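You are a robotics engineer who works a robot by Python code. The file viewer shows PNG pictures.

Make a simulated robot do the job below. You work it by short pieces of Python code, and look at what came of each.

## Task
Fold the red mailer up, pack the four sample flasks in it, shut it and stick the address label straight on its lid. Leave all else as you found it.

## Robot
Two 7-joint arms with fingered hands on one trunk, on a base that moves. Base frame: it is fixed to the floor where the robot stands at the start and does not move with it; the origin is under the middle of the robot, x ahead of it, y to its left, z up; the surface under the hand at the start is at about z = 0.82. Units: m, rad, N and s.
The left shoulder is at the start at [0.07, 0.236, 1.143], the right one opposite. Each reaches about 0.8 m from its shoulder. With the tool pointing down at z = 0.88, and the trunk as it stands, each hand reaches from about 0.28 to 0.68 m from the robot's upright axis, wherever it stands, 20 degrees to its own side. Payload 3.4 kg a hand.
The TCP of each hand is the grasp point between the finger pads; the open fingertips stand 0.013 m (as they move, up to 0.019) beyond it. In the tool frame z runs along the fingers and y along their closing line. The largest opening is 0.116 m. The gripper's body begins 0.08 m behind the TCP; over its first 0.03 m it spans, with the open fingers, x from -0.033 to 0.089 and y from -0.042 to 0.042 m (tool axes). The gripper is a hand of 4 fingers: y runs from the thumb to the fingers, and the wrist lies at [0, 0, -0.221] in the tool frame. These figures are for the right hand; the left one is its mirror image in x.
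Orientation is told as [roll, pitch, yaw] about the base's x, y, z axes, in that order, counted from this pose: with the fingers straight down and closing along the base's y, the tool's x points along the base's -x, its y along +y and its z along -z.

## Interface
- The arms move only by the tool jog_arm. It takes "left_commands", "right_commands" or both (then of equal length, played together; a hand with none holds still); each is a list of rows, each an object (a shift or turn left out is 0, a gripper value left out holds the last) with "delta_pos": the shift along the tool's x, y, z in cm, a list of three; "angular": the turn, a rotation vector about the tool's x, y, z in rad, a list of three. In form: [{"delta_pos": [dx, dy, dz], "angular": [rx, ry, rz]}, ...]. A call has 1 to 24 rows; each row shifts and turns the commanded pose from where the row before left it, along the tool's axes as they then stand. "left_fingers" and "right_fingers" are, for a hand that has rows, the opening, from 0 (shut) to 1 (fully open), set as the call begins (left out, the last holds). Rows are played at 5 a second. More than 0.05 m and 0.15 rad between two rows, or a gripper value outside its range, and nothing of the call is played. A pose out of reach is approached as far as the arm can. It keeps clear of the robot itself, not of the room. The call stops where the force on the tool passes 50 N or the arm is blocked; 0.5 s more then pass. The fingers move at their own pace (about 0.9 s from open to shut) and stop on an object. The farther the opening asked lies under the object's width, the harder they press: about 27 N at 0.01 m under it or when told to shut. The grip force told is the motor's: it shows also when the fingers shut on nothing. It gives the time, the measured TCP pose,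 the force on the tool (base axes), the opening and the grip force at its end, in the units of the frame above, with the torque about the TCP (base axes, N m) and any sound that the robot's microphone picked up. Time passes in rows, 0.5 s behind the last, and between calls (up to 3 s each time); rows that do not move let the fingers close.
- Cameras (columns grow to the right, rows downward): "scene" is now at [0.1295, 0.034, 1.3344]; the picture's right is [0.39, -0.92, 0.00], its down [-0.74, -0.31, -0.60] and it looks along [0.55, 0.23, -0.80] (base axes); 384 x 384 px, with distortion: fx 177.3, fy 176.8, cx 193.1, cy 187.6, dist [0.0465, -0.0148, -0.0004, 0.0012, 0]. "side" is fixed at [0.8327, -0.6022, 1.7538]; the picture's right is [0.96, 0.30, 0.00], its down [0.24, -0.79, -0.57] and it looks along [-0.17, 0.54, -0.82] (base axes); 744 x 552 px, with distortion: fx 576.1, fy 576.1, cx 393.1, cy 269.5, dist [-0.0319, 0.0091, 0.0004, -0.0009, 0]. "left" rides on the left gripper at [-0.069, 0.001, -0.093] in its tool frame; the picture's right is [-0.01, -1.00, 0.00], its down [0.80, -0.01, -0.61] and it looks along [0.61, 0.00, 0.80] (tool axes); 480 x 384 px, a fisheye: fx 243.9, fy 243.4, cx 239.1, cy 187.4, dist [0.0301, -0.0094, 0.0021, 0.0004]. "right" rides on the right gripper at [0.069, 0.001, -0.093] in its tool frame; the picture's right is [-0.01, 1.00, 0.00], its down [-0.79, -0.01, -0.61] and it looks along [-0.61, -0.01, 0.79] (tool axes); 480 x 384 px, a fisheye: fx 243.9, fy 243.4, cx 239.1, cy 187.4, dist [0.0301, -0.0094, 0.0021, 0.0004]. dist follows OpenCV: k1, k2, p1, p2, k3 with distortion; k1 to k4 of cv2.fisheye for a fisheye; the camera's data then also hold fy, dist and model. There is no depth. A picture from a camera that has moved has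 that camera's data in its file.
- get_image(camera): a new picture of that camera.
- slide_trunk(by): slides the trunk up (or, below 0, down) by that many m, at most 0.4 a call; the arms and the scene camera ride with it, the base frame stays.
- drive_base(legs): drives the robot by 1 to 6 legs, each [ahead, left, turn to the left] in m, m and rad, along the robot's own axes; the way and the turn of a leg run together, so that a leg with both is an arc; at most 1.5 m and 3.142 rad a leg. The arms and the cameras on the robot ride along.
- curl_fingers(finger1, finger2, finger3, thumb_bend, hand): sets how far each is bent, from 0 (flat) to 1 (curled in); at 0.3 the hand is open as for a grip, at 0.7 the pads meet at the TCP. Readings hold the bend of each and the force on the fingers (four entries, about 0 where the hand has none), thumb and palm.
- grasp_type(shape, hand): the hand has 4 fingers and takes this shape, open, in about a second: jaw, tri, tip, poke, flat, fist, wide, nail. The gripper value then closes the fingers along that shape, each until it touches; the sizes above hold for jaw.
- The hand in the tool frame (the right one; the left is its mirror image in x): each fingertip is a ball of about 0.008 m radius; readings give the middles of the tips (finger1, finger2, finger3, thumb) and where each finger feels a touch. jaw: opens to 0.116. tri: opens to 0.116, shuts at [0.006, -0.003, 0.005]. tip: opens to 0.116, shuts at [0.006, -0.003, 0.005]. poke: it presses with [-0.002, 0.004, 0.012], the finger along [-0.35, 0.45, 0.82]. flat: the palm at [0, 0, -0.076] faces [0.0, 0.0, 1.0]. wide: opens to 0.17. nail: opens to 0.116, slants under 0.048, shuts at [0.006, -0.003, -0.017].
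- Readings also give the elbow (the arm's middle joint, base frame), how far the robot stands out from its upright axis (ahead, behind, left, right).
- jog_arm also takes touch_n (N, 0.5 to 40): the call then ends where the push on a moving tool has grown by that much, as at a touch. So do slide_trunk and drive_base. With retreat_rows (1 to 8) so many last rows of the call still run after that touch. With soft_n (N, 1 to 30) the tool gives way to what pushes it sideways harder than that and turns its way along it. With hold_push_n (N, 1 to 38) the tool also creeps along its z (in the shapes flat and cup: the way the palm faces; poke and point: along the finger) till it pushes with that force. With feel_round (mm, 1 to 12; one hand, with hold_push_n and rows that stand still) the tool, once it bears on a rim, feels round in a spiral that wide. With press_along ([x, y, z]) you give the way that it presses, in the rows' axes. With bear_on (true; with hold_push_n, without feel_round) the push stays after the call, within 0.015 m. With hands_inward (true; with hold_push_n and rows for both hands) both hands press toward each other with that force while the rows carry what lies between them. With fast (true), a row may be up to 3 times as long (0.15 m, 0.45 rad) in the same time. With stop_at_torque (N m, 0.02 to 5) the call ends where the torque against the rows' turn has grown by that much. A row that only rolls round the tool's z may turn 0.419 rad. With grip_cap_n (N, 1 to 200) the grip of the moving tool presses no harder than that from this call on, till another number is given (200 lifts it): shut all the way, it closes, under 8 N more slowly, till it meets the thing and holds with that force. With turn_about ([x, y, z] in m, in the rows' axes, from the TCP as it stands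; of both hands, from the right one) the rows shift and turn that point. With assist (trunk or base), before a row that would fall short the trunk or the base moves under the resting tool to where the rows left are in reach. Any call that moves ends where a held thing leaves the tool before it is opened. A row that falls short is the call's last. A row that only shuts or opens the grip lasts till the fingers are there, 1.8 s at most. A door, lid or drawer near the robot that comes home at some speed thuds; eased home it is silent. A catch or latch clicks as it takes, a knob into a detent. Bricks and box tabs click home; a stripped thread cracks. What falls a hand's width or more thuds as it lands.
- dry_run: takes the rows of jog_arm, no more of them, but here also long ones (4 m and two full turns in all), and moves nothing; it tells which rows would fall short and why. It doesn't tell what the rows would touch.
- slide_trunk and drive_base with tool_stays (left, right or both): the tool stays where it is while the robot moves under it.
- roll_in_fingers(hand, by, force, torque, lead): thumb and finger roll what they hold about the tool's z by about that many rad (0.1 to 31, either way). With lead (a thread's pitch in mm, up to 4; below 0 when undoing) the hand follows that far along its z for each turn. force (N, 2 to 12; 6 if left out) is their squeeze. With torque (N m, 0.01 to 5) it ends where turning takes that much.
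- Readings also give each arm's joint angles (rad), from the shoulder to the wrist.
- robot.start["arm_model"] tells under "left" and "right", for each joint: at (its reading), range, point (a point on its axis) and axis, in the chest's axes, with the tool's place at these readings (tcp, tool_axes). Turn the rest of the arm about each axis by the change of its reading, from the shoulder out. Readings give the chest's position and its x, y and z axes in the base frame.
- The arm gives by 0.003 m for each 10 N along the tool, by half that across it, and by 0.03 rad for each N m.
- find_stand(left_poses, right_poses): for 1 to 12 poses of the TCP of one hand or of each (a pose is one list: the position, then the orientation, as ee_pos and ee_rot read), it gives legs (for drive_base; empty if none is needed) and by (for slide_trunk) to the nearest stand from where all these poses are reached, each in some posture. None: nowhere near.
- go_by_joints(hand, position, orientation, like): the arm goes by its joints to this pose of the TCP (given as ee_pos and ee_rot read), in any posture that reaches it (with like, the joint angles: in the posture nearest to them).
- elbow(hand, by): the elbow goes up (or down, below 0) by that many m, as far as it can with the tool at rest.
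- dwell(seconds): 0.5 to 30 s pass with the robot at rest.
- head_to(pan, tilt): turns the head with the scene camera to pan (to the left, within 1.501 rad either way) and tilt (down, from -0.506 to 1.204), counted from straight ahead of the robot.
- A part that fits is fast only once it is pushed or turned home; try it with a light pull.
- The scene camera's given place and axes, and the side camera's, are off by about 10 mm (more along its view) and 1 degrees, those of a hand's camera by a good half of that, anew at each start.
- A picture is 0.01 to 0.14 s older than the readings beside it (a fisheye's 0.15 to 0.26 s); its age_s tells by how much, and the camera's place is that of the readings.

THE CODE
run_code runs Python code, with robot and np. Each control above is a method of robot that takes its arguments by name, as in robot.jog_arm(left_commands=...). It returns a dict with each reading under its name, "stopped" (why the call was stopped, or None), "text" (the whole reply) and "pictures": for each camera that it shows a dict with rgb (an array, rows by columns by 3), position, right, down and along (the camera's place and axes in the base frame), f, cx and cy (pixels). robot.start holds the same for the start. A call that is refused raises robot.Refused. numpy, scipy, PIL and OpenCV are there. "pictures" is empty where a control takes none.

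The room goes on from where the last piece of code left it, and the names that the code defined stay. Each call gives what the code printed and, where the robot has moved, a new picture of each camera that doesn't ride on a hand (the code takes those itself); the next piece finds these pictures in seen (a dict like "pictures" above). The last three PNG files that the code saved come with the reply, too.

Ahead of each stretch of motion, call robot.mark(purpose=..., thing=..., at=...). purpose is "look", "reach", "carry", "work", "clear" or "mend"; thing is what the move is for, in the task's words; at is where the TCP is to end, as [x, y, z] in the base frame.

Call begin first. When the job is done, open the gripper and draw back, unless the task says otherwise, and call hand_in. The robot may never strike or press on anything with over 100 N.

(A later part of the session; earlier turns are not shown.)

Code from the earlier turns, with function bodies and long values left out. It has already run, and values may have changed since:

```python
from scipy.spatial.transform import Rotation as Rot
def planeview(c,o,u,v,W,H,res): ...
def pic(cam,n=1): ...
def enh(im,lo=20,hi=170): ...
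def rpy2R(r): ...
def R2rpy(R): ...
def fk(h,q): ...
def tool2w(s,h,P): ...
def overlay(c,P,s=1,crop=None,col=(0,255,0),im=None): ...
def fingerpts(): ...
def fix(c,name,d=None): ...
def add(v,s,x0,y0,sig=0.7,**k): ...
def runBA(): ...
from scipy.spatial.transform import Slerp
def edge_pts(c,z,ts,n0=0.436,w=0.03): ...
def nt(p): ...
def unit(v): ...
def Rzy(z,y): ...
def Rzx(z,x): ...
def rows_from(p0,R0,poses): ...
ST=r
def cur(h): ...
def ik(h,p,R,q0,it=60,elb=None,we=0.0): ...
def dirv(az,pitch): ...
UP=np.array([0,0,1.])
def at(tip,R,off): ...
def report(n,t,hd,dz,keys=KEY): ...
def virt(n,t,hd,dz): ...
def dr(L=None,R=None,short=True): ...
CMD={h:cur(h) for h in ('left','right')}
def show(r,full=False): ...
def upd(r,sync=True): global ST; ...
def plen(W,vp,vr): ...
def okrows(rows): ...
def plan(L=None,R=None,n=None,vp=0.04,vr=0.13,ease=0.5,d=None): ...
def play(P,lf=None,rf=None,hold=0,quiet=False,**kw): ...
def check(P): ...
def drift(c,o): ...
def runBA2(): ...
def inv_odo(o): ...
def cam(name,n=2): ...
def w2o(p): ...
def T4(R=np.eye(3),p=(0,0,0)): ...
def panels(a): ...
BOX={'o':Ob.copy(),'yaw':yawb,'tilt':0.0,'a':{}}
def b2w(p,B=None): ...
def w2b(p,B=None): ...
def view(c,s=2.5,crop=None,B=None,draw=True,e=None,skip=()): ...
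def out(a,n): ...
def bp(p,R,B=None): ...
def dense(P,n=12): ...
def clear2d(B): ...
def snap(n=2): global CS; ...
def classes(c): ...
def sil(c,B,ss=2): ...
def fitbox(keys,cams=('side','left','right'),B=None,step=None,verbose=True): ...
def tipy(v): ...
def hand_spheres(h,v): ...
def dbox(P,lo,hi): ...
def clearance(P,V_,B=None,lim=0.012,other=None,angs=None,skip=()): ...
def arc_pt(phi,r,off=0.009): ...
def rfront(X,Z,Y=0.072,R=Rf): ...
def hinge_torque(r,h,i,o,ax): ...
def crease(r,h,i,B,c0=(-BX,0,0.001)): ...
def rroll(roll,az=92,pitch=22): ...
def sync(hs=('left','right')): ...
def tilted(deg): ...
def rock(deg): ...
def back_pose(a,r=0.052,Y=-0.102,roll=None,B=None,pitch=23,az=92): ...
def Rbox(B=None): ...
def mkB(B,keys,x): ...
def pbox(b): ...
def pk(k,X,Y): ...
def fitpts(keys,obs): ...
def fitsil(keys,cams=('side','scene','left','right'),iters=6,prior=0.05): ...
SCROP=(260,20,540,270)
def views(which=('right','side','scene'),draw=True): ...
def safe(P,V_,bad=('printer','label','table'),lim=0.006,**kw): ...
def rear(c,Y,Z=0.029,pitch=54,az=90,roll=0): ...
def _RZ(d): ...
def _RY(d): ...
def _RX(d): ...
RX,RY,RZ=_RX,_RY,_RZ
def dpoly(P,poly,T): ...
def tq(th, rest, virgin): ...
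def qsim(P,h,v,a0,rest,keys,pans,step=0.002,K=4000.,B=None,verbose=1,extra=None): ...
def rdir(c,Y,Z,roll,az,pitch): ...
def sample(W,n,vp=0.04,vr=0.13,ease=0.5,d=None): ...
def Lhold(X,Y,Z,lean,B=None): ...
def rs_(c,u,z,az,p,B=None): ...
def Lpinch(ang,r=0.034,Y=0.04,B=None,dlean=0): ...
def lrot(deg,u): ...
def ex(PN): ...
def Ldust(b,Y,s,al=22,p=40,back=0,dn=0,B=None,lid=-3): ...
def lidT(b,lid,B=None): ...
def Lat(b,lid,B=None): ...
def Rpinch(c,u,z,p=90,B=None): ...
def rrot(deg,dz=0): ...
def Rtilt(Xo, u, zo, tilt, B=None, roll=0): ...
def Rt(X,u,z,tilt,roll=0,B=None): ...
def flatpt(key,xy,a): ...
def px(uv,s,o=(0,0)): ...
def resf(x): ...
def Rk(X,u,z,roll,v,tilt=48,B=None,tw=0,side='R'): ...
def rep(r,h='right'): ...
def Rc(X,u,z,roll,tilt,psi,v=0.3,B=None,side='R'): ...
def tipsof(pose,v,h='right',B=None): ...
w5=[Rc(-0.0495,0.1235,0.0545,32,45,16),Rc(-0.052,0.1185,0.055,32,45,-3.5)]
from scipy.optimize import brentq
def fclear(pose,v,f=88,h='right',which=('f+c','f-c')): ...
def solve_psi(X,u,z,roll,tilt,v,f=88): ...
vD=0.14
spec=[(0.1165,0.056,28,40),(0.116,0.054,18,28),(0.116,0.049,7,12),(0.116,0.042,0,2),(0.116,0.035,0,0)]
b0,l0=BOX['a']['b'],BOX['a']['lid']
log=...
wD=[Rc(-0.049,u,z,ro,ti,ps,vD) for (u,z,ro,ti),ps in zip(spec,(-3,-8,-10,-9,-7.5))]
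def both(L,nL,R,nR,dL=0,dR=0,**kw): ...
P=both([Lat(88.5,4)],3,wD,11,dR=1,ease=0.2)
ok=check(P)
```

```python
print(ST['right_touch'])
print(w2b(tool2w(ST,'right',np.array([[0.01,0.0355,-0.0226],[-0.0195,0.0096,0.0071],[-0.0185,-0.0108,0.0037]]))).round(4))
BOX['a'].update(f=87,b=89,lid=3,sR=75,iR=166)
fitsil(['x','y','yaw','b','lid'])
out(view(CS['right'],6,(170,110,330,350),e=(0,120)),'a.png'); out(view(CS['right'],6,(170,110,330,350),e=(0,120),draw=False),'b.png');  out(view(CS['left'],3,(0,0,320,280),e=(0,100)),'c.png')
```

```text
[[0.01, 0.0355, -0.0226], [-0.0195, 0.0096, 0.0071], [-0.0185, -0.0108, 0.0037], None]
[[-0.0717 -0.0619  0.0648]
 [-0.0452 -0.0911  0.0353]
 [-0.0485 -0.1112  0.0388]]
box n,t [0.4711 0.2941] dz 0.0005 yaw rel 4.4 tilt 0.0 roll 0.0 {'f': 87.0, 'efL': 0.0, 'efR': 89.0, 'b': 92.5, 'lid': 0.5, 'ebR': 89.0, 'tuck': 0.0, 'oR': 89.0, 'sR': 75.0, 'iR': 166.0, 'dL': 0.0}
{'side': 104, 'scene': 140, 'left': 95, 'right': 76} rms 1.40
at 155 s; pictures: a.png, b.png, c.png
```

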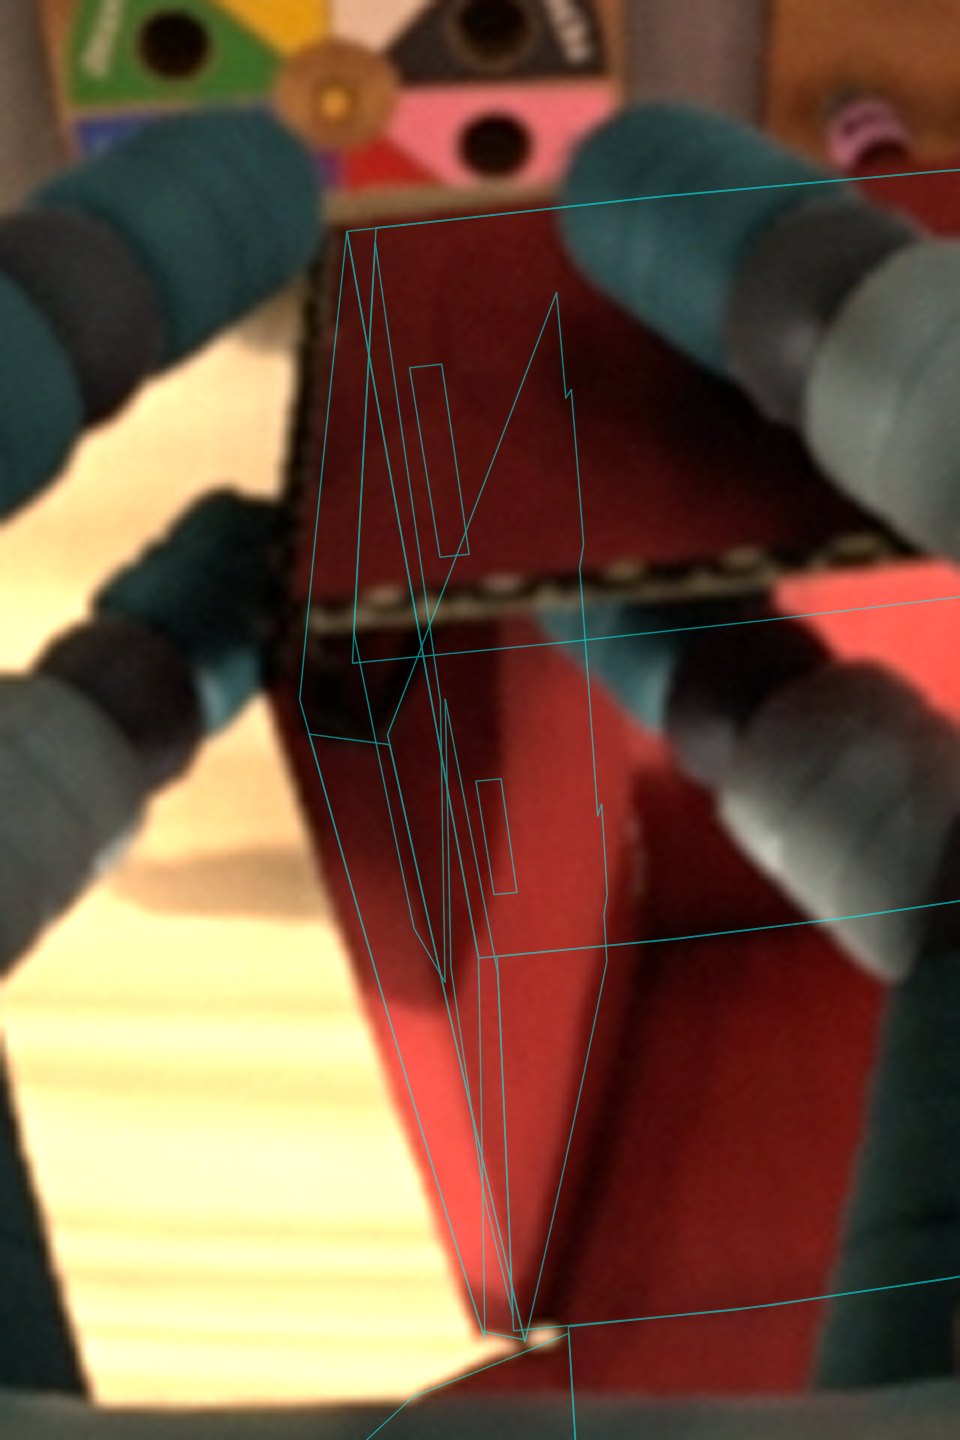

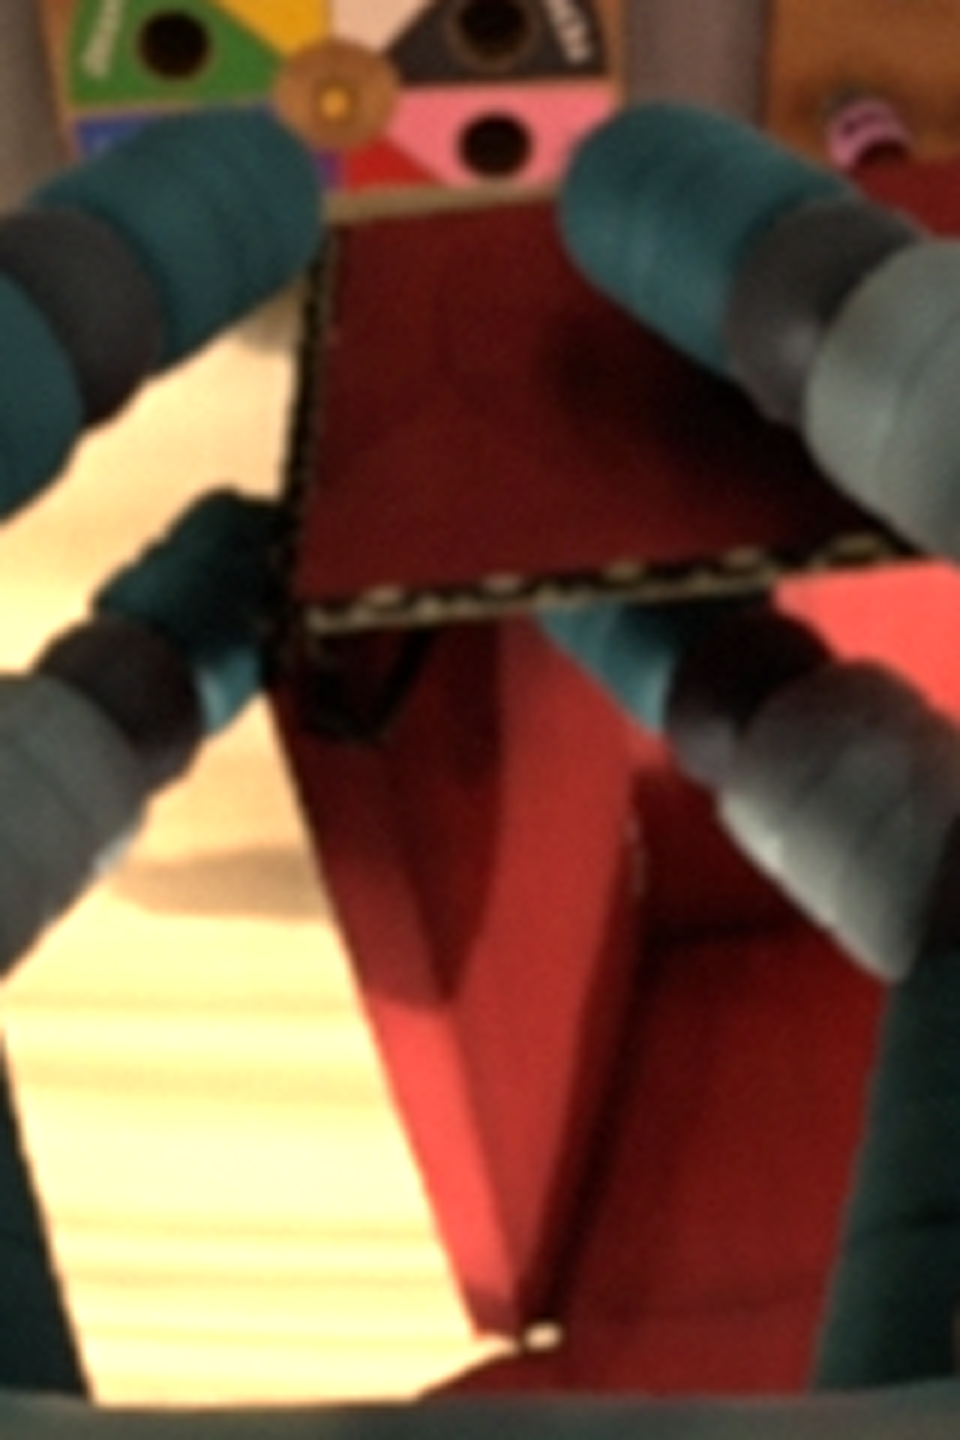

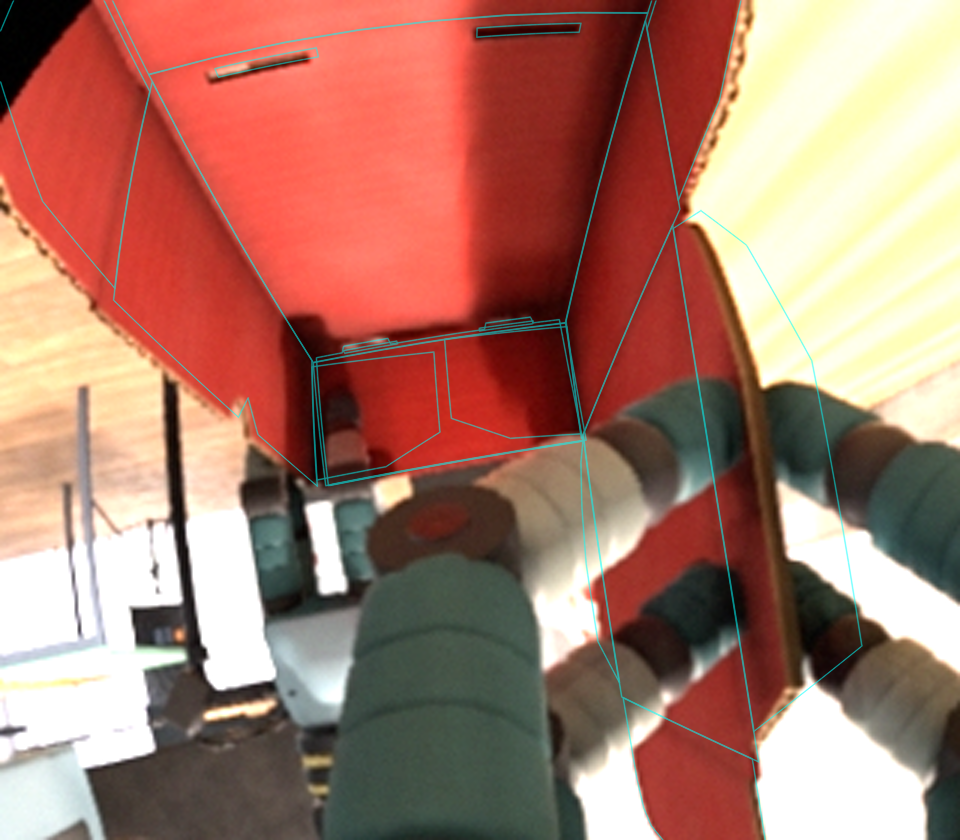

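```python
wE=[Rc(-0.049,0.1146,0.034,0,0,-10,0.043),Rc(-0.049,0.1146,0.027,0,0,-10,0.043)]
P=plan(R=wE,n=5,ease=0)
robot.mark(purpose='work',thing='red mailer (lock the right wall)',at=list(map(float,wE[-1][0])))
r=play(P,rf=0.0,hold=2,grip_cap_n=12); rep(r)
print([k for k in r if 'sound' in k or 'heard' in k])
snap()
out(view(CS['right'],6,(170,110,330,350),e=(0,120),draw=False),'b.png');  out(view(CS['left'],5,(80,80,240,200),e=(0,80),draw=False),'c.png')
```

```text
t: 156.3
left_ee_pos: [0.4586, 0.4892, 0.9671]
left_ee_rot: [-0.327, 0.848, 1.811]
left_wrist_force: [0.2, 1.2, -0.7]
left_mean force: [0.13, 1.59, 0.0]
left_finger_gap: 0.0003
left_grasp_force: 15.5
left_finger forces: [14.3, 16.6, 16.2, 0.0, 15.2, 0.0]
left_touch: [[-0.0194, 0.0032, 0.0053], [0.0175, 0.002, 0.0049], [0.0191, -0.0025, 0.0041], [-0.0185, 0.0002, 0.0033]]
left_joint angles: [0.681, 1.681, -0.843, 1.934, -0.752, 0.829, 0.164]
left_elbow: [0.0513, 0.6437, 1.1592]
right_ee_pos: [0.3866, 0.2352, 0.854]
right_ee_rot: [-0.012, -0.007, 0.02]
right_wrist_force: [-0.2, -2.3, 6.7]
right_mean force: [0.08, -2.62, 4.45]
right_finger_gap: 0.005
right_grasp_force: 12.1
right_finger forces: [1.4, 6.7, 10.2, 0.0, 0.0, 0.1]
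right_touch: [[0.0119, 0.0354, -0.0319], [-0.0202, 0.003, 0.0021], [-0.0181, -0.0068, 0.0028], -]
right_joint angles: [1.936, -0.044, -2.084, 1.709, 1.906, -1.037, 0.094]
right_elbow: [0.3863, -0.0315, 1.2256]
right joints allow a turn about the tool's z of: [2.967, -3.142]
right off plan mm [-0.9 -1.5  0.2] deg 0.8
right tips [[-85.0, -95.6, 28.4], [-47.0, -96.9, 30.2], [-50.8, -117.6, 29.0], [-87.1, -106.5, 28.6]] F [-0.4 -2.6  4.4] [0.72, 0.7, 0.68, 0.72]
[]
at 156 s; pictures: scene, side, b.png, c.png
```

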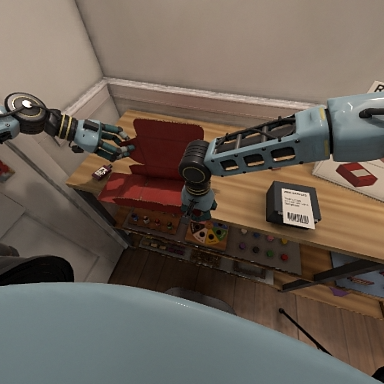

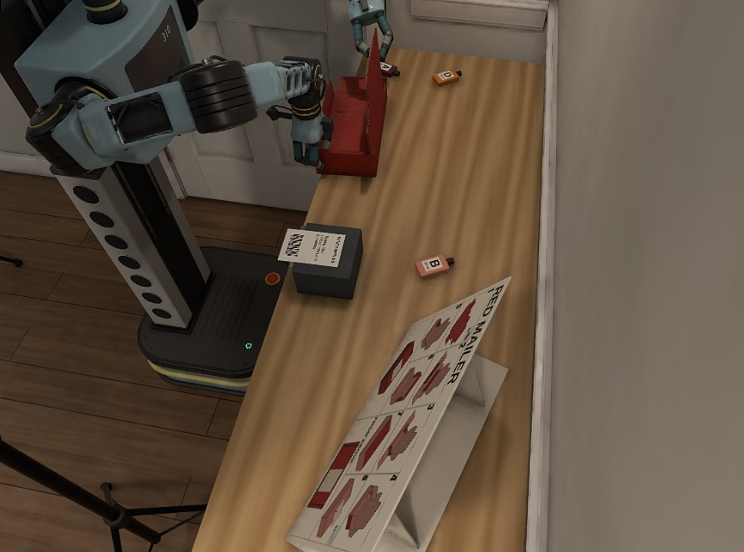

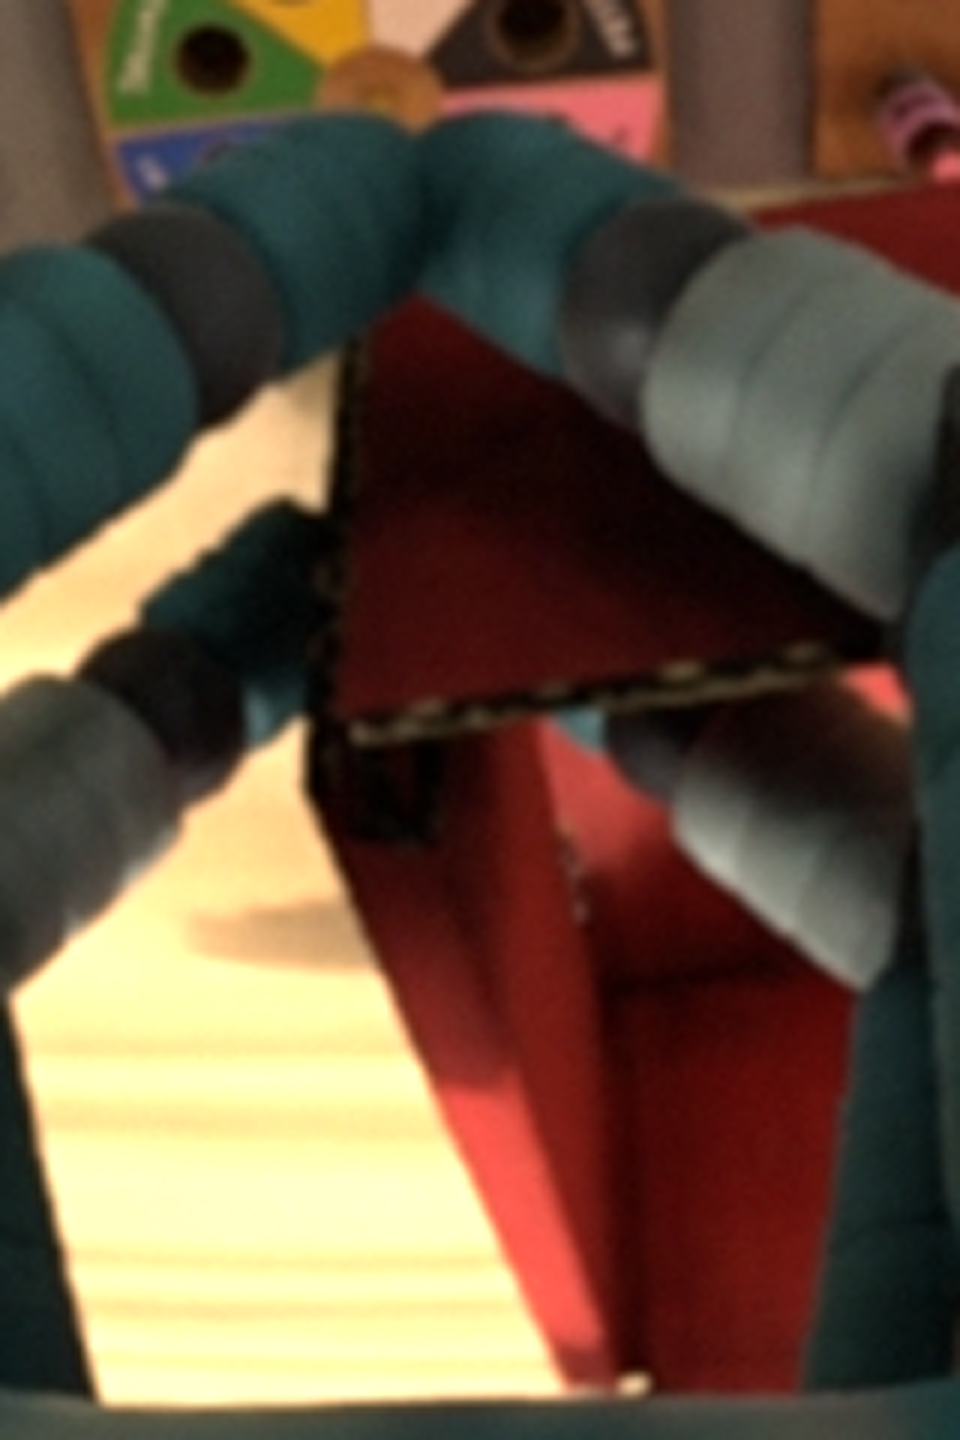

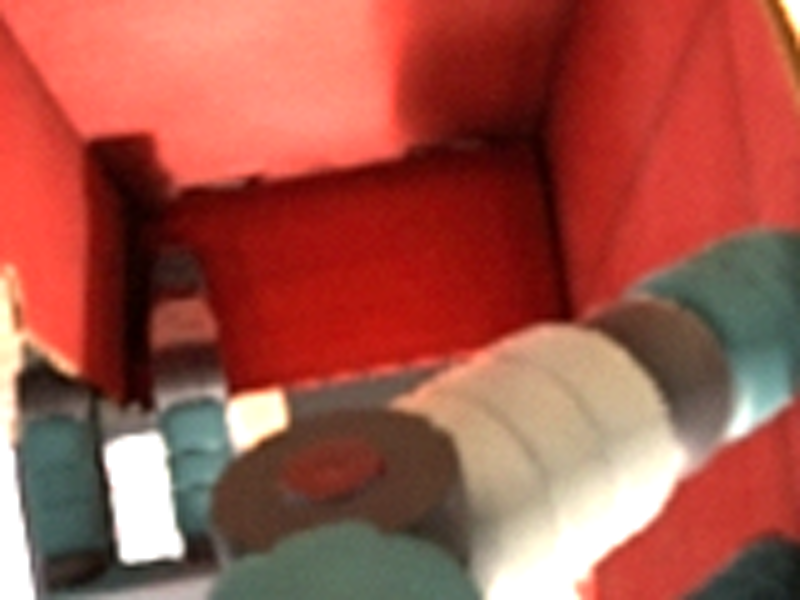

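```python
BOX['a'].update(f=88,b=90,lid=2,sR=76,iR=179,oR=90,efR=90,ebR=90); fitsil(['x','y','yaw','b','lid'])
def Lpress(X,u,z,az,p,ro,v,B=None,side='R',tipx=-0.019):
    # left hand pressing the right wall with its upper finger (side='L': mirrored, right hand)
    R=Rzy(dirv(az,p),UP)@RZ(ro); q,R=at([X,-u,z],R,[tipx,tipy(v),0.005])
    if side=='L':
        M=np.diag([1,-1,1.]); q=M@q; R=M@R@np.diag([-1,1,1.])
    return bp(q,R,B)
def cl(pose,v,ang):
    c,rr,nm=hand_spheres('left',v); W=pose[0]+c@pose[1].T; c2,r2,n2=hand_spheres('right',0.04); W2=CMD['right'][0]+c2@CMD['right'][1].T
    D=np.linalg.norm(W[:,None]-W2[None],axis=2)-rr[:,None]-r2[None]; i,j=np.unravel_index(D.argmin(),D.shape); o={'hands':(D.min(),nm[i],n2[j])}
    Wb=w2b(W); PN=panels(dict(BOX['a'],**ang))
    for k in('lid','b','dR','f','base','iR'):
        d=dpoly(Wb,*PN[k])-rr
        if k=='iR': d=np.where([n.startswith('f+') for n in nm],1,d)
        o[k]=(d.min(),nm[d.argmin()])
    return o
res=[]
for az in(-85,-78,-70,-62):
  for p in(25,33,42):
    for ro in(-30,-15,0,15,30):
      for v in(0.2,0.35):
        for X in(0.0,0.01,0.02,0.03):
            o=cl(Lpress(X,0.1015,0.075,az,p,ro,v),v,dict(b=85,lid=0)); res.append((min(o['hands'][0]*0.6,*[x[0] for k,x in o.items() if k!='hands']),az,p,ro,v,X,o))
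res.sort(key=lambda x:-x[0])
for x in res[:8]: print(x[1:6],{k:(round(float(y[0])*1000),)+y[1:] for k,y in x[6].items()},tipsof(Lpress(x[5],0.1015,0.075,*x[1:5]),x[4],'left'))
out(view(CS['right'],6,(170,110,330,350),e=(0,120)),'a.png')
```

```text
box n,t [0.4719 0.2936] dz 0.0005 yaw rel 4.9 tilt 0.0 roll 0.0 {'f': 88.0, 'efL': 0.0, 'efR': 90.0, 'b': 92.1, 'lid': 1.1, 'ebR': 90.0, 'tuck': 0.0, 'oR': 90.0, 'sR': 76.0, 'iR': 179.0, 'dL': 0.0}
{'side': 111, 'scene': 149, 'left': 92, 'right': 30} rms 1.66
(-78, 33, 0, 0.35, 0.01) {'hands': (21, 'f+cprox', 'palm'), 'lid': (15, 'lug'), 'b': (17, 'f+otip'), 'dR': (16, 'f+otip'), 'f': (22, 'cam'), 'base': (16, 'f-cmid'), 'iR': (20, 'f-ctip')} [[10, -102, 75], [47, -94, 75], [41, -63, 28], [4, -71, 28]]
(-78, 42, 0, 0.35, 0.01) {'hands': (19, 'f+cmid', 'lug'), 'lid': (15, 'lug'), 'b': (17, 'f+otip'), 'dR': (16, 'f+otip'), 'f': (37, 'cam'), 'base': (23, 'f-ctip'), 'iR': (27, 'f-ctip')} [[10, -102, 75], [47, -94, 75], [39, -57, 33], [2, -64, 33]]
(-85, 42, -15, 0.35, 0.01) {'hands': (18, 'cam', 'palm'), 'lid': (11, 'lug'), 'b': (17, 'f+otip'), 'dR': (17, 'f+omid'), 'f': (38, 'f-cmid'), 'base': (17, 'f-otip'), 'iR': (25, 'f-ctip')} [[10, -102, 75], [46, -92, 68], [28, -57, 27], [-8, -66, 34]]
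(-78, 33, 0, 0.2, 0.01) {'hands': (19, 'f+cmid', 'lug'), 'lid': (15, 'lug'), 'b': (17, 'f+otip'), 'dR': (16, 'f+otip'), 'f': (29, 'cam'), 'base': (25, 'f-cmid'), 'iR': (11, 'f-ctip')} [[10, -102, 75], [47, -94, 75], [43, -73, 42], [6, -81, 42]]
(-85, 33, -15, 0.35, 0.01) {'hands': (22, 'f-cmid', 'f+omid'), 'lid': (10, 'lug'), 'b': (17, 'f+otip'), 'dR': (17, 'f+otip'), 'f': (35, 'cam'), 'base': (10, 'f-omid'), 'iR': (18, 'f-ctip')} [[10, -102, 75], [46, -93, 67], [29, -65, 21], [-7, -73, 29]]
(-85, 33, 0, 0.35, 0.0) {'hands': (15, 'f+cprox', 'palm'), 'lid': (11, 'lug'), 'b': (24, 'f-otip'), 'dR': (25, 'f+otip'), 'f': (22, 'cam'), 'base': (16, 'f-cmid'), 'iR': (20, 'f-ctip')} [[0, -101, 75], [38, -98, 75], [35, -67, 28], [-3, -71, 28]]
(-78, 33, -15, 0.35, 0.01) {'hands': (15, 'cam', 'palm'), 'lid': (17, 'f+omid'), 'b': (18, 'f+otip'), 'dR': (19, 'f+otip'), 'f': (29, 'f-cprox'), 'base': (10, 'f-omid'), 'iR': (16, 'f-ctip')} [[10, -102, 75], [45, -89, 67], [24, -63, 21], [-11, -75, 29]]
(-78, 42, 0, 0.2, 0.01) {'hands': (15, 'cam', 'palm'), 'lid': (15, 'lug'), 'b': (17, 'f+otip'), 'dR': (16, 'f+otip'), 'f': (44, 'cam'), 'base': (36, 'f-ctip'), 'iR': (16, 'f-ctip')} [[10, -102, 75], [47, -94, 75], [42, -68, 46], [5, -76, 46]]
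at 156 s; pictures: a.png
```

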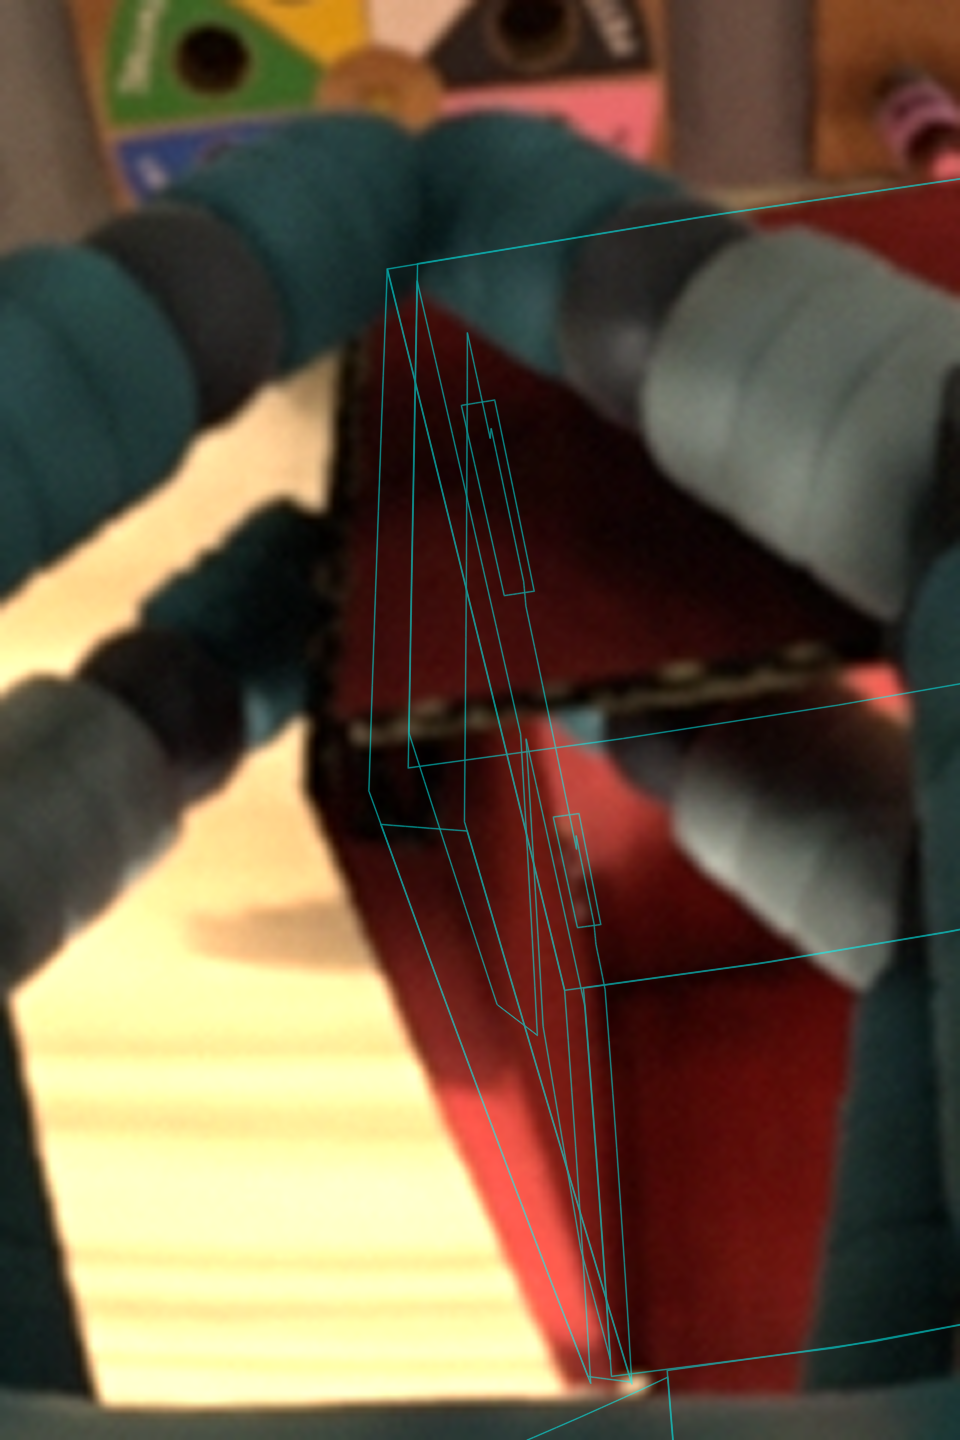

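```python
pL,RLc=CMD['left']; vL=0.3
Rend=Lpress(0.01,0.1045,0.088,-79,37,0,vL)[1]
sl=Slerp([0,1],Rot.from_matrix([RLc,Rend]))
V1=(pL-0.046*RLc[:,2]+0.006*Rbox()[:,0],sl(0.03).as_matrix())
V2=(b2w([0.025,0.172,0.172]),sl(0.3).as_matrix())
V3=(b2w([0.0,0.09,0.145]),sl(0.7).as_matrix())
V4=(b2w([0.014,-0.02,0.10]),sl(0.97).as_matrix())
V5=Lpress(0.01,0.1045,0.086,-79,37,0,vL)
print(w2b(pL),w2b(V1[0]),w2b(V5[0]))
P=plan(L=[V1,V2,V3,V4,V5],vp=0.03,vr=0.13); check(P)
for bb in(83,90): safe(P,{'left':vL,'right':0.04},angs=[dict(b=bb,lid=0)]*len(P['left']),show=0.014)
sv=CMD['left']; P3=plan(L=[V1,V2,V3,V4,V5,Lpress(0.01,0.1045,0.066,-79,37,0,vL)],vp=0.03); check(P3)
```

```text
[0.05412244 0.13075862 0.14508898] [0.04423406 0.16279311 0.17402599] [ 0.02497226 -0.08194956  0.06872373]
18 rows: every row is in reach
{'l dL:f-cmid': (0.0075, 0), 'l dL:f-ctip': (0.0032, 0), 'l dL:f-omid': (0.0043, 0), 'l dL:f-otip': (0.0017, 0), 'hands': (0.0152, 17, 'f+cmid', 'lug'), 'l ebR:f+otip': (0.0136, 17), 'l oR:f+ctip': (0.0116, 17), 'l oR:f+otip': (0.0135, 17), 'l sR:f+ctip': (0.0104, 17), 'l sR:f+otip': (0.0105, 17), 'l iR:f+ctip': (0.0104, 17), 'l iR:f+otip': (0.0105, 17)}
{'l dL:f-cmid': (0.0096, 0), 'l dL:f-ctip': (0.0037, 0), 'l dL:f-omid': (0.007, 0), 'l dL:f-otip': (0.0022, 0), 'hands': (0.0152, 17, 'f+cmid', 'lug'), 'l lid:lug': (0.0028, 17), 'l lid:f+omid': (0.0096, 17), 'l lid:f+otip': (0.0097, 17), 'l lid:f+oprox': (0.011, 17), 'l lid:wrist': (0.0122, 17), 'l tuck:wrist': (0.0117, 17), 'l dL:wrist': (0.0134, 17), 'l dR:f+omid': (0.0098, 17), 'l dR:f+otip': (0.0097, 17), 'l oR:f+ctip': (0.0116, 17), 'l oR:f+otip': (0.0135, 17), 'l sR:f+ctip': (0.0104, 17), 'l sR:f+otip': (0.0105, 17), 'l iR:f+ctip': (0.0104, 17), 'l iR:f+otip': (0.0105, 17)}
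19 rows: every row is in reach
at 156 s; pictures: scene, side
```

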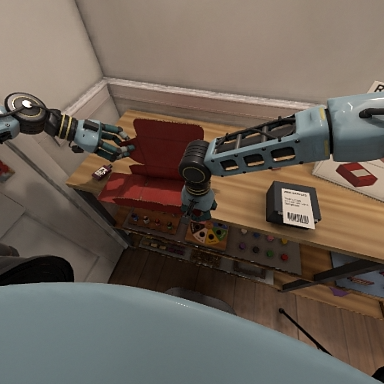

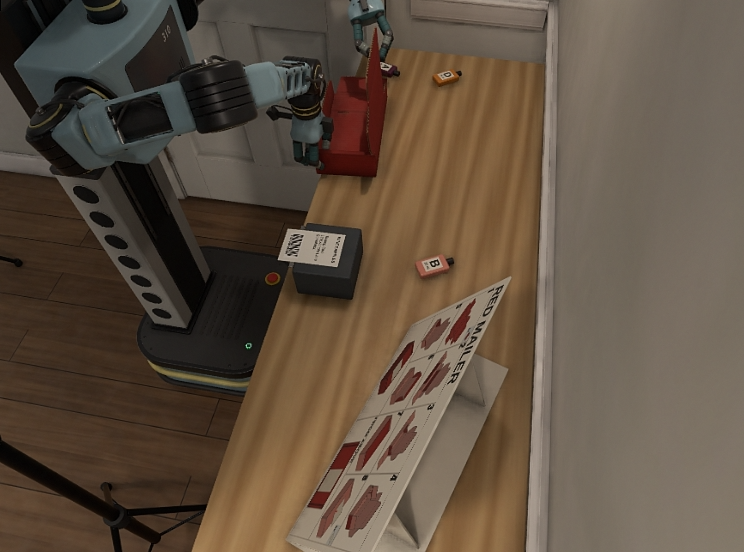

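```python
robot.mark(purpose='reach',thing='red mailer (top of the right wall)',at=list(map(float,V4[0])))
P=plan(L=[V1,V2,V3,V4],n=14,ease=0.4); P['left']=[CMD['left']]+P['left']
r=play(P,lf=vL,grip_cap_n=200); rep(r)
snap(); BOX['a'].update(b=85,lid=0,f=86); fitsil(['x','y','yaw','b','lid']); rep(r)
out(view(CS['side'],5,SCROP,e=(0,150)),'a.png'); out(view(CS['left'],2.5,e=(0,150)),'b.png'); out(view(CS['right'],6,(170,110,330,350),e=(0,120),draw=False),'c.png')
```

```text
t: 161.1
left_ee_pos: [0.4523, 0.3342, 0.9235]
left_ee_rot: [0.916, 0.038, -2.774]
left_wrist_force: [0.3, -0.2, -0.3]
left_finger_gap: 0.0359
left_grasp_force: 0.0
left_finger forces: [0.0, 0.1, 0.0, 0.1, 0.0, 0.0]
left_joint angles: [0.504, 1.278, -0.681, 2.089, -1.223, 0.86, 2.229]
left_elbow: [0.111, 0.633, 1.07]
right_ee_pos: [0.3864, 0.2355, 0.8537]
right_ee_rot: [-0.012, -0.007, 0.02]
right_wrist_force: [-1.3, -1.8, 6.4]
right_finger_gap: 0.0051
right_grasp_force: 12.2
right_finger forces: [1.1, 7.8, 9.9, 0.0, 0.1, 0.0]
right_touch: [[0.0113, 0.0353, -0.032], [-0.0204, 0.0038, 0.0009], [-0.0181, -0.0061, 0.0023], -]
right_joint angles: [1.934, -0.047, -2.086, 1.707, 1.902, -1.035, 0.096]
right_elbow: [0.3866, -0.0284, 1.2253]
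left joints allow a turn about the tool's z of: [5.236, -0.698]
left off plan mm [1.4 2.6 1.7] deg 0.3
right tips [[-86.7, -94.1, 28.1], [-48.6, -95.7, 29.9], [-52.6, -116.3, 28.7], [-88.8, -104.9, 28.3]] F [-1.6 -1.5  6.4] [0.72, 0.7, 0.68, 0.72]
box n,t [0.4725 0.294 ] dz 0.0005 yaw rel 5.6 tilt 0.0 roll 0.0 {'f': 86.0, 'efL': 0.0, 'efR': 90.0, 'b': 84.3, 'lid': -1.5, 'ebR': 90.0, 'tuck': 0.0, 'oR': 90.0, 'sR': 76.0, 'iR': 179.0, 'dL': 0.0}
{'side': 149, 'scene': 127, 'left': 79, 'right': 19} rms 1.53
right tips [[-88.4, -93.3, 28.1], [-50.4, -95.4, 29.9], [-54.6, -115.9, 28.7], [-90.7, -104.1, 28.3]] F [-1.7 -1.5  6.4] [0.72, 0.7, 0.68, 0.72]
at 161 s; pictures: scene, side, a.png, b.png, c.png
```

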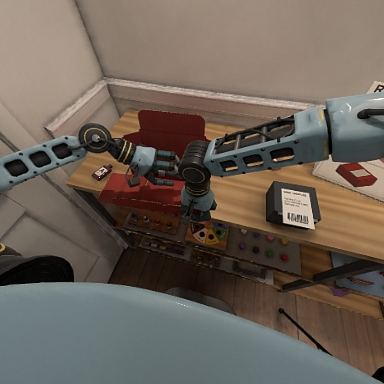

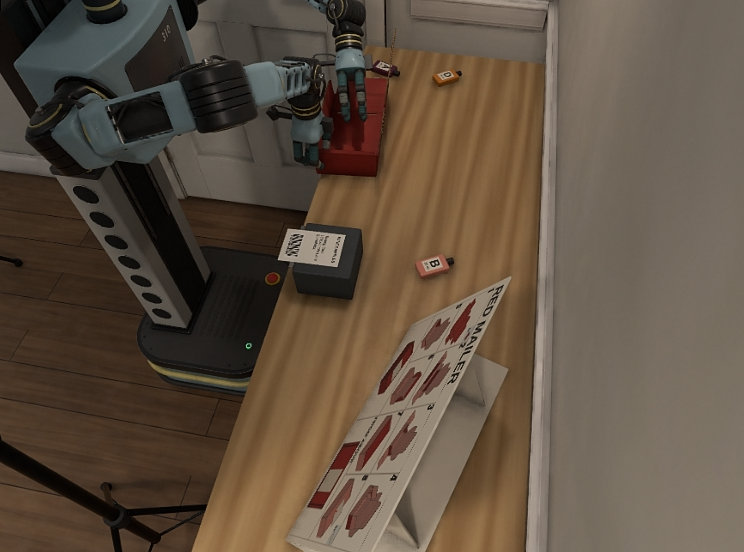

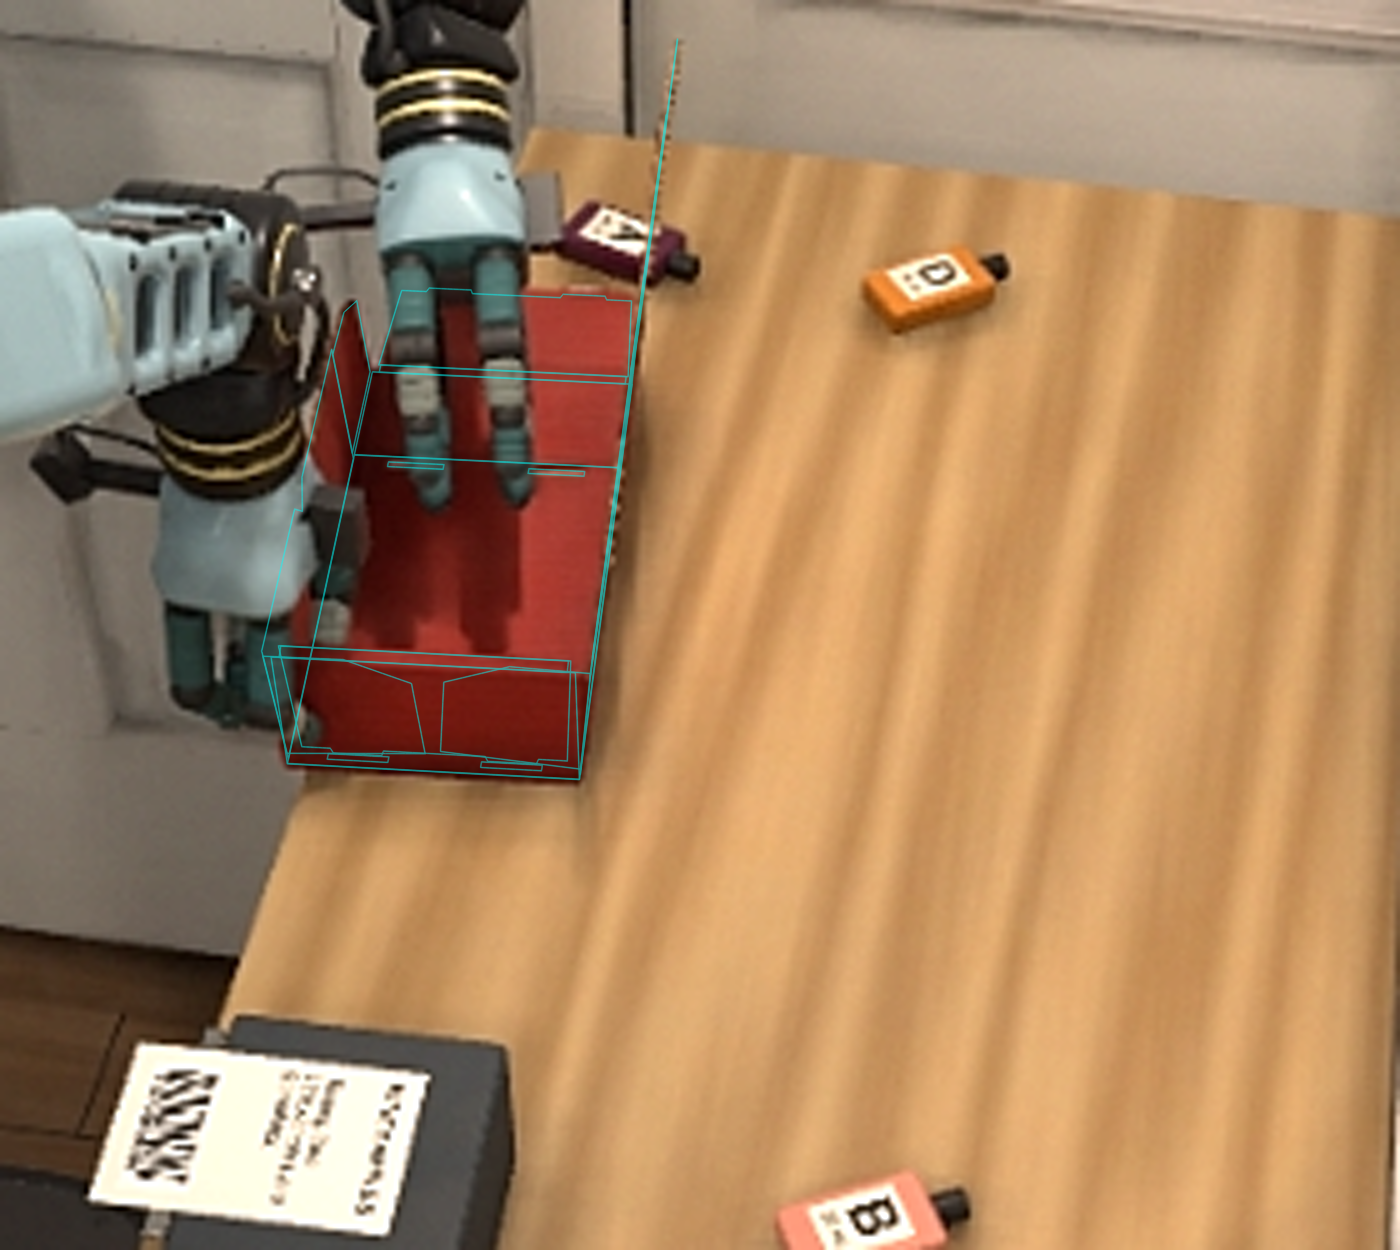

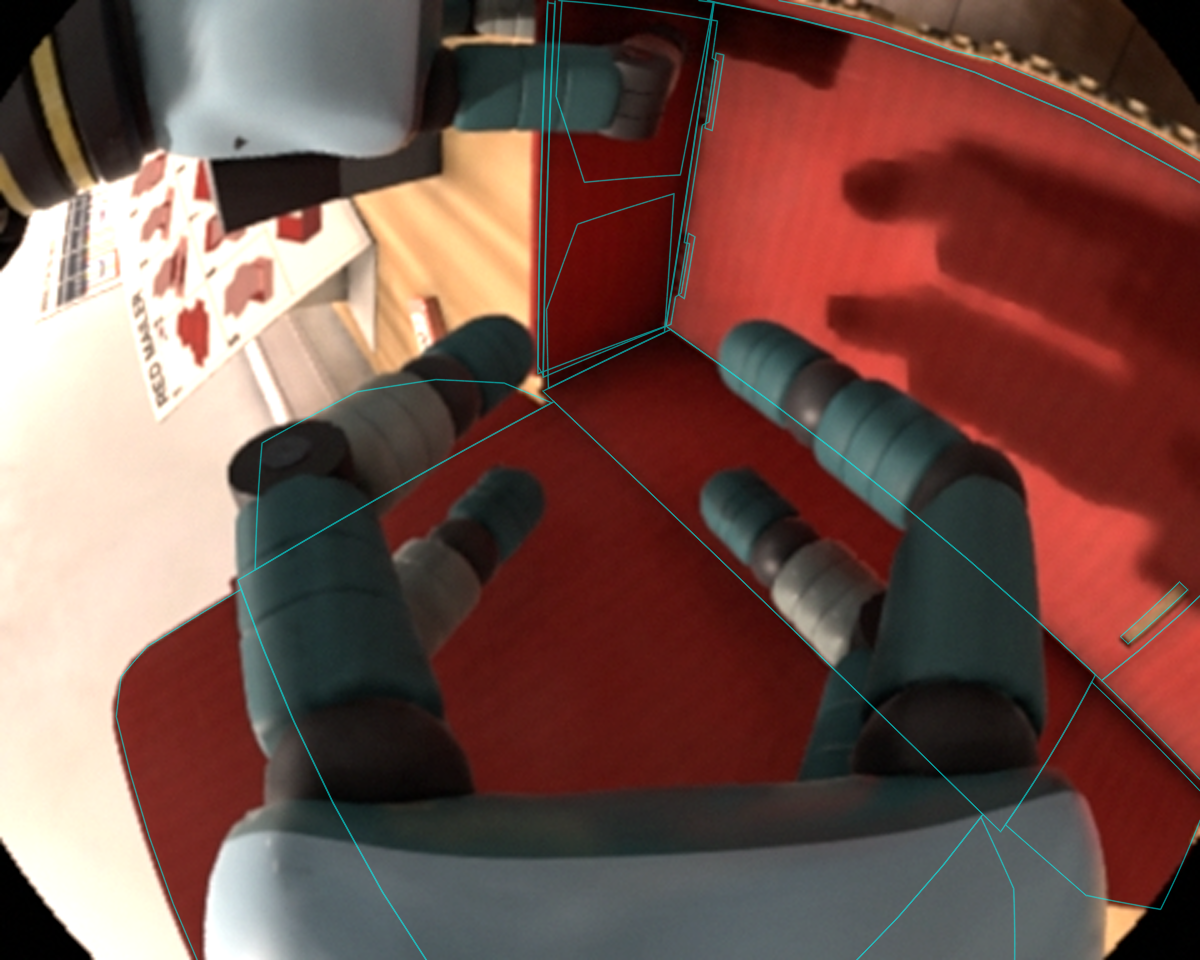

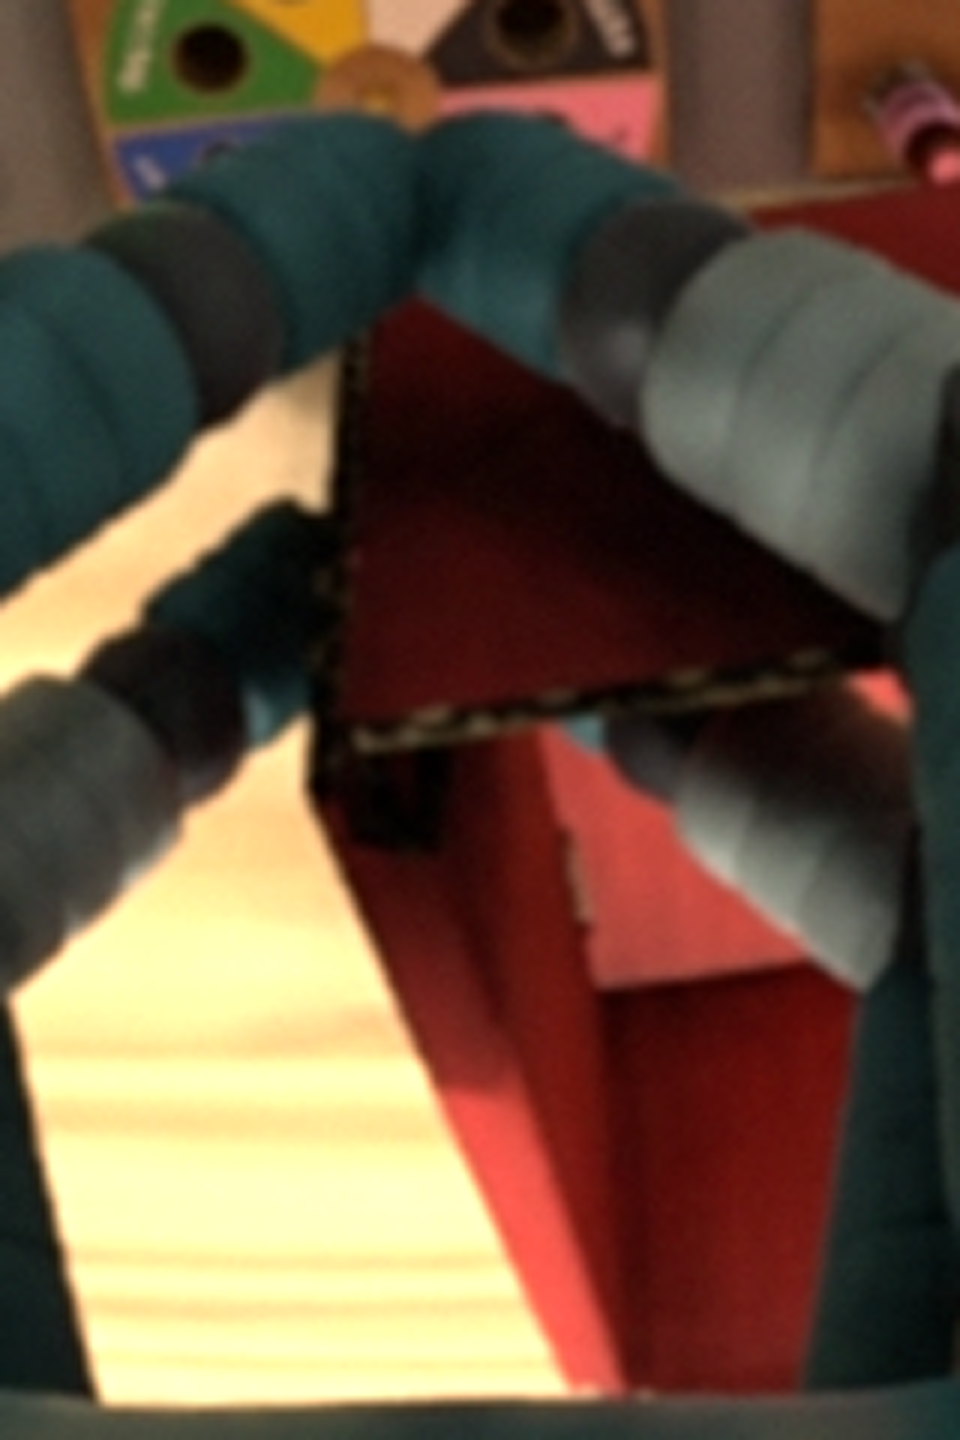

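```python
out(view(CS['left'],8,(200,0,320,170),e=(0,110),draw=False),'a.png')
V5=Lpress(0.012,0.1035,0.082,-79,37,0,vL)
Vm=Lpress(0.012,0.088,0.096,-79,37,0,vL)
P=plan(L=[Vm,V5],n=5,ease=0.5); safe(P,{'left':vL,'right':0.04},show=0.012)
robot.mark(purpose='reach',thing='red mailer (top of the right wall)',at=list(map(float,V5[0])))
r=play(P,hold=1); rep(r,'left'); rep(r)
snap(); out(view(CS['left'],2.5,e=(0,150)),'b.png'); out(view(CS['right'],2.5,e=(0,120),draw=False),'c.png')
```

```text
{'hands': (0.0199, 4, 'f+cmid', 'lug'), 'l ebR:f+otip': (0.0107, 4), 'l oR:f+ctip': (0.0078, 4), 'l oR:f+otip': (0.0105, 4), 'l sR:f+ctip': (0.0063, 4), 'l sR:f+otip': (0.0068, 4), 'l iR:f+ctip': (0.0063, 4), 'l iR:f+otip': (0.0068, 4)}
t: 163.5
left_ee_pos: [0.4771, 0.2767, 0.8874]
left_ee_rot: [0.927, -0.003, -2.734]
left_wrist_force: [-0.6, -0.2, -0.1]
left_finger_gap: 0.0359
left_grasp_force: 0.1
left_finger forces: [0.0, 0.1, 0.0, 0.0, 0.1, 0.0]
left_joint angles: [0.578, 1.033, -0.822, 2.011, -1.491, 0.831, 2.429]
left_elbow: [0.1487, 0.6045, 1.0206]
right_ee_pos: [0.3864, 0.2356, 0.8537]
right_ee_rot: [-0.012, -0.007, 0.02]
right_wrist_force: [0.1, -0.9, 6.4]
right_finger_gap: 0.0051
right_grasp_force: 12.0
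right_finger forces: [1.0, 7.8, 9.9, 0.0, 0.0, 0.0]
right_touch: [[0.0109, 0.0355, -0.0323], [-0.0203, 0.0031, 0.0024], [-0.0176, -0.006, 0.002], -]
right_joint angles: [1.934, -0.047, -2.086, 1.707, 1.904, -1.035, 0.096]
right_elbow: [0.3866, -0.0284, 1.2253]
left joints allow a turn about the tool's z of: [5.411, -0.524]
left off plan mm [-0.4  1.2  0.9] deg 0.2
left tips [[12.6, -102.1, 83.2], [48.8, -93.6, 83.7], [43.5, -63.8, 42.7], [6.9, -71.5, 43.7]] F [-0.6 -0.1 -0.1] [0.58, 0.58, 0.58, 0.58]
right tips [[-88.4, -93.2, 28.1], [-50.4, -95.3, 29.9], [-54.6, -115.8, 28.7], [-90.7, -104.0, 28.3]] F [-0.1 -0.9  6.4] [0.72, 0.7, 0.68, 0.72]
at 164 s; pictures: scene, side, a.png, b.png, c.png
```

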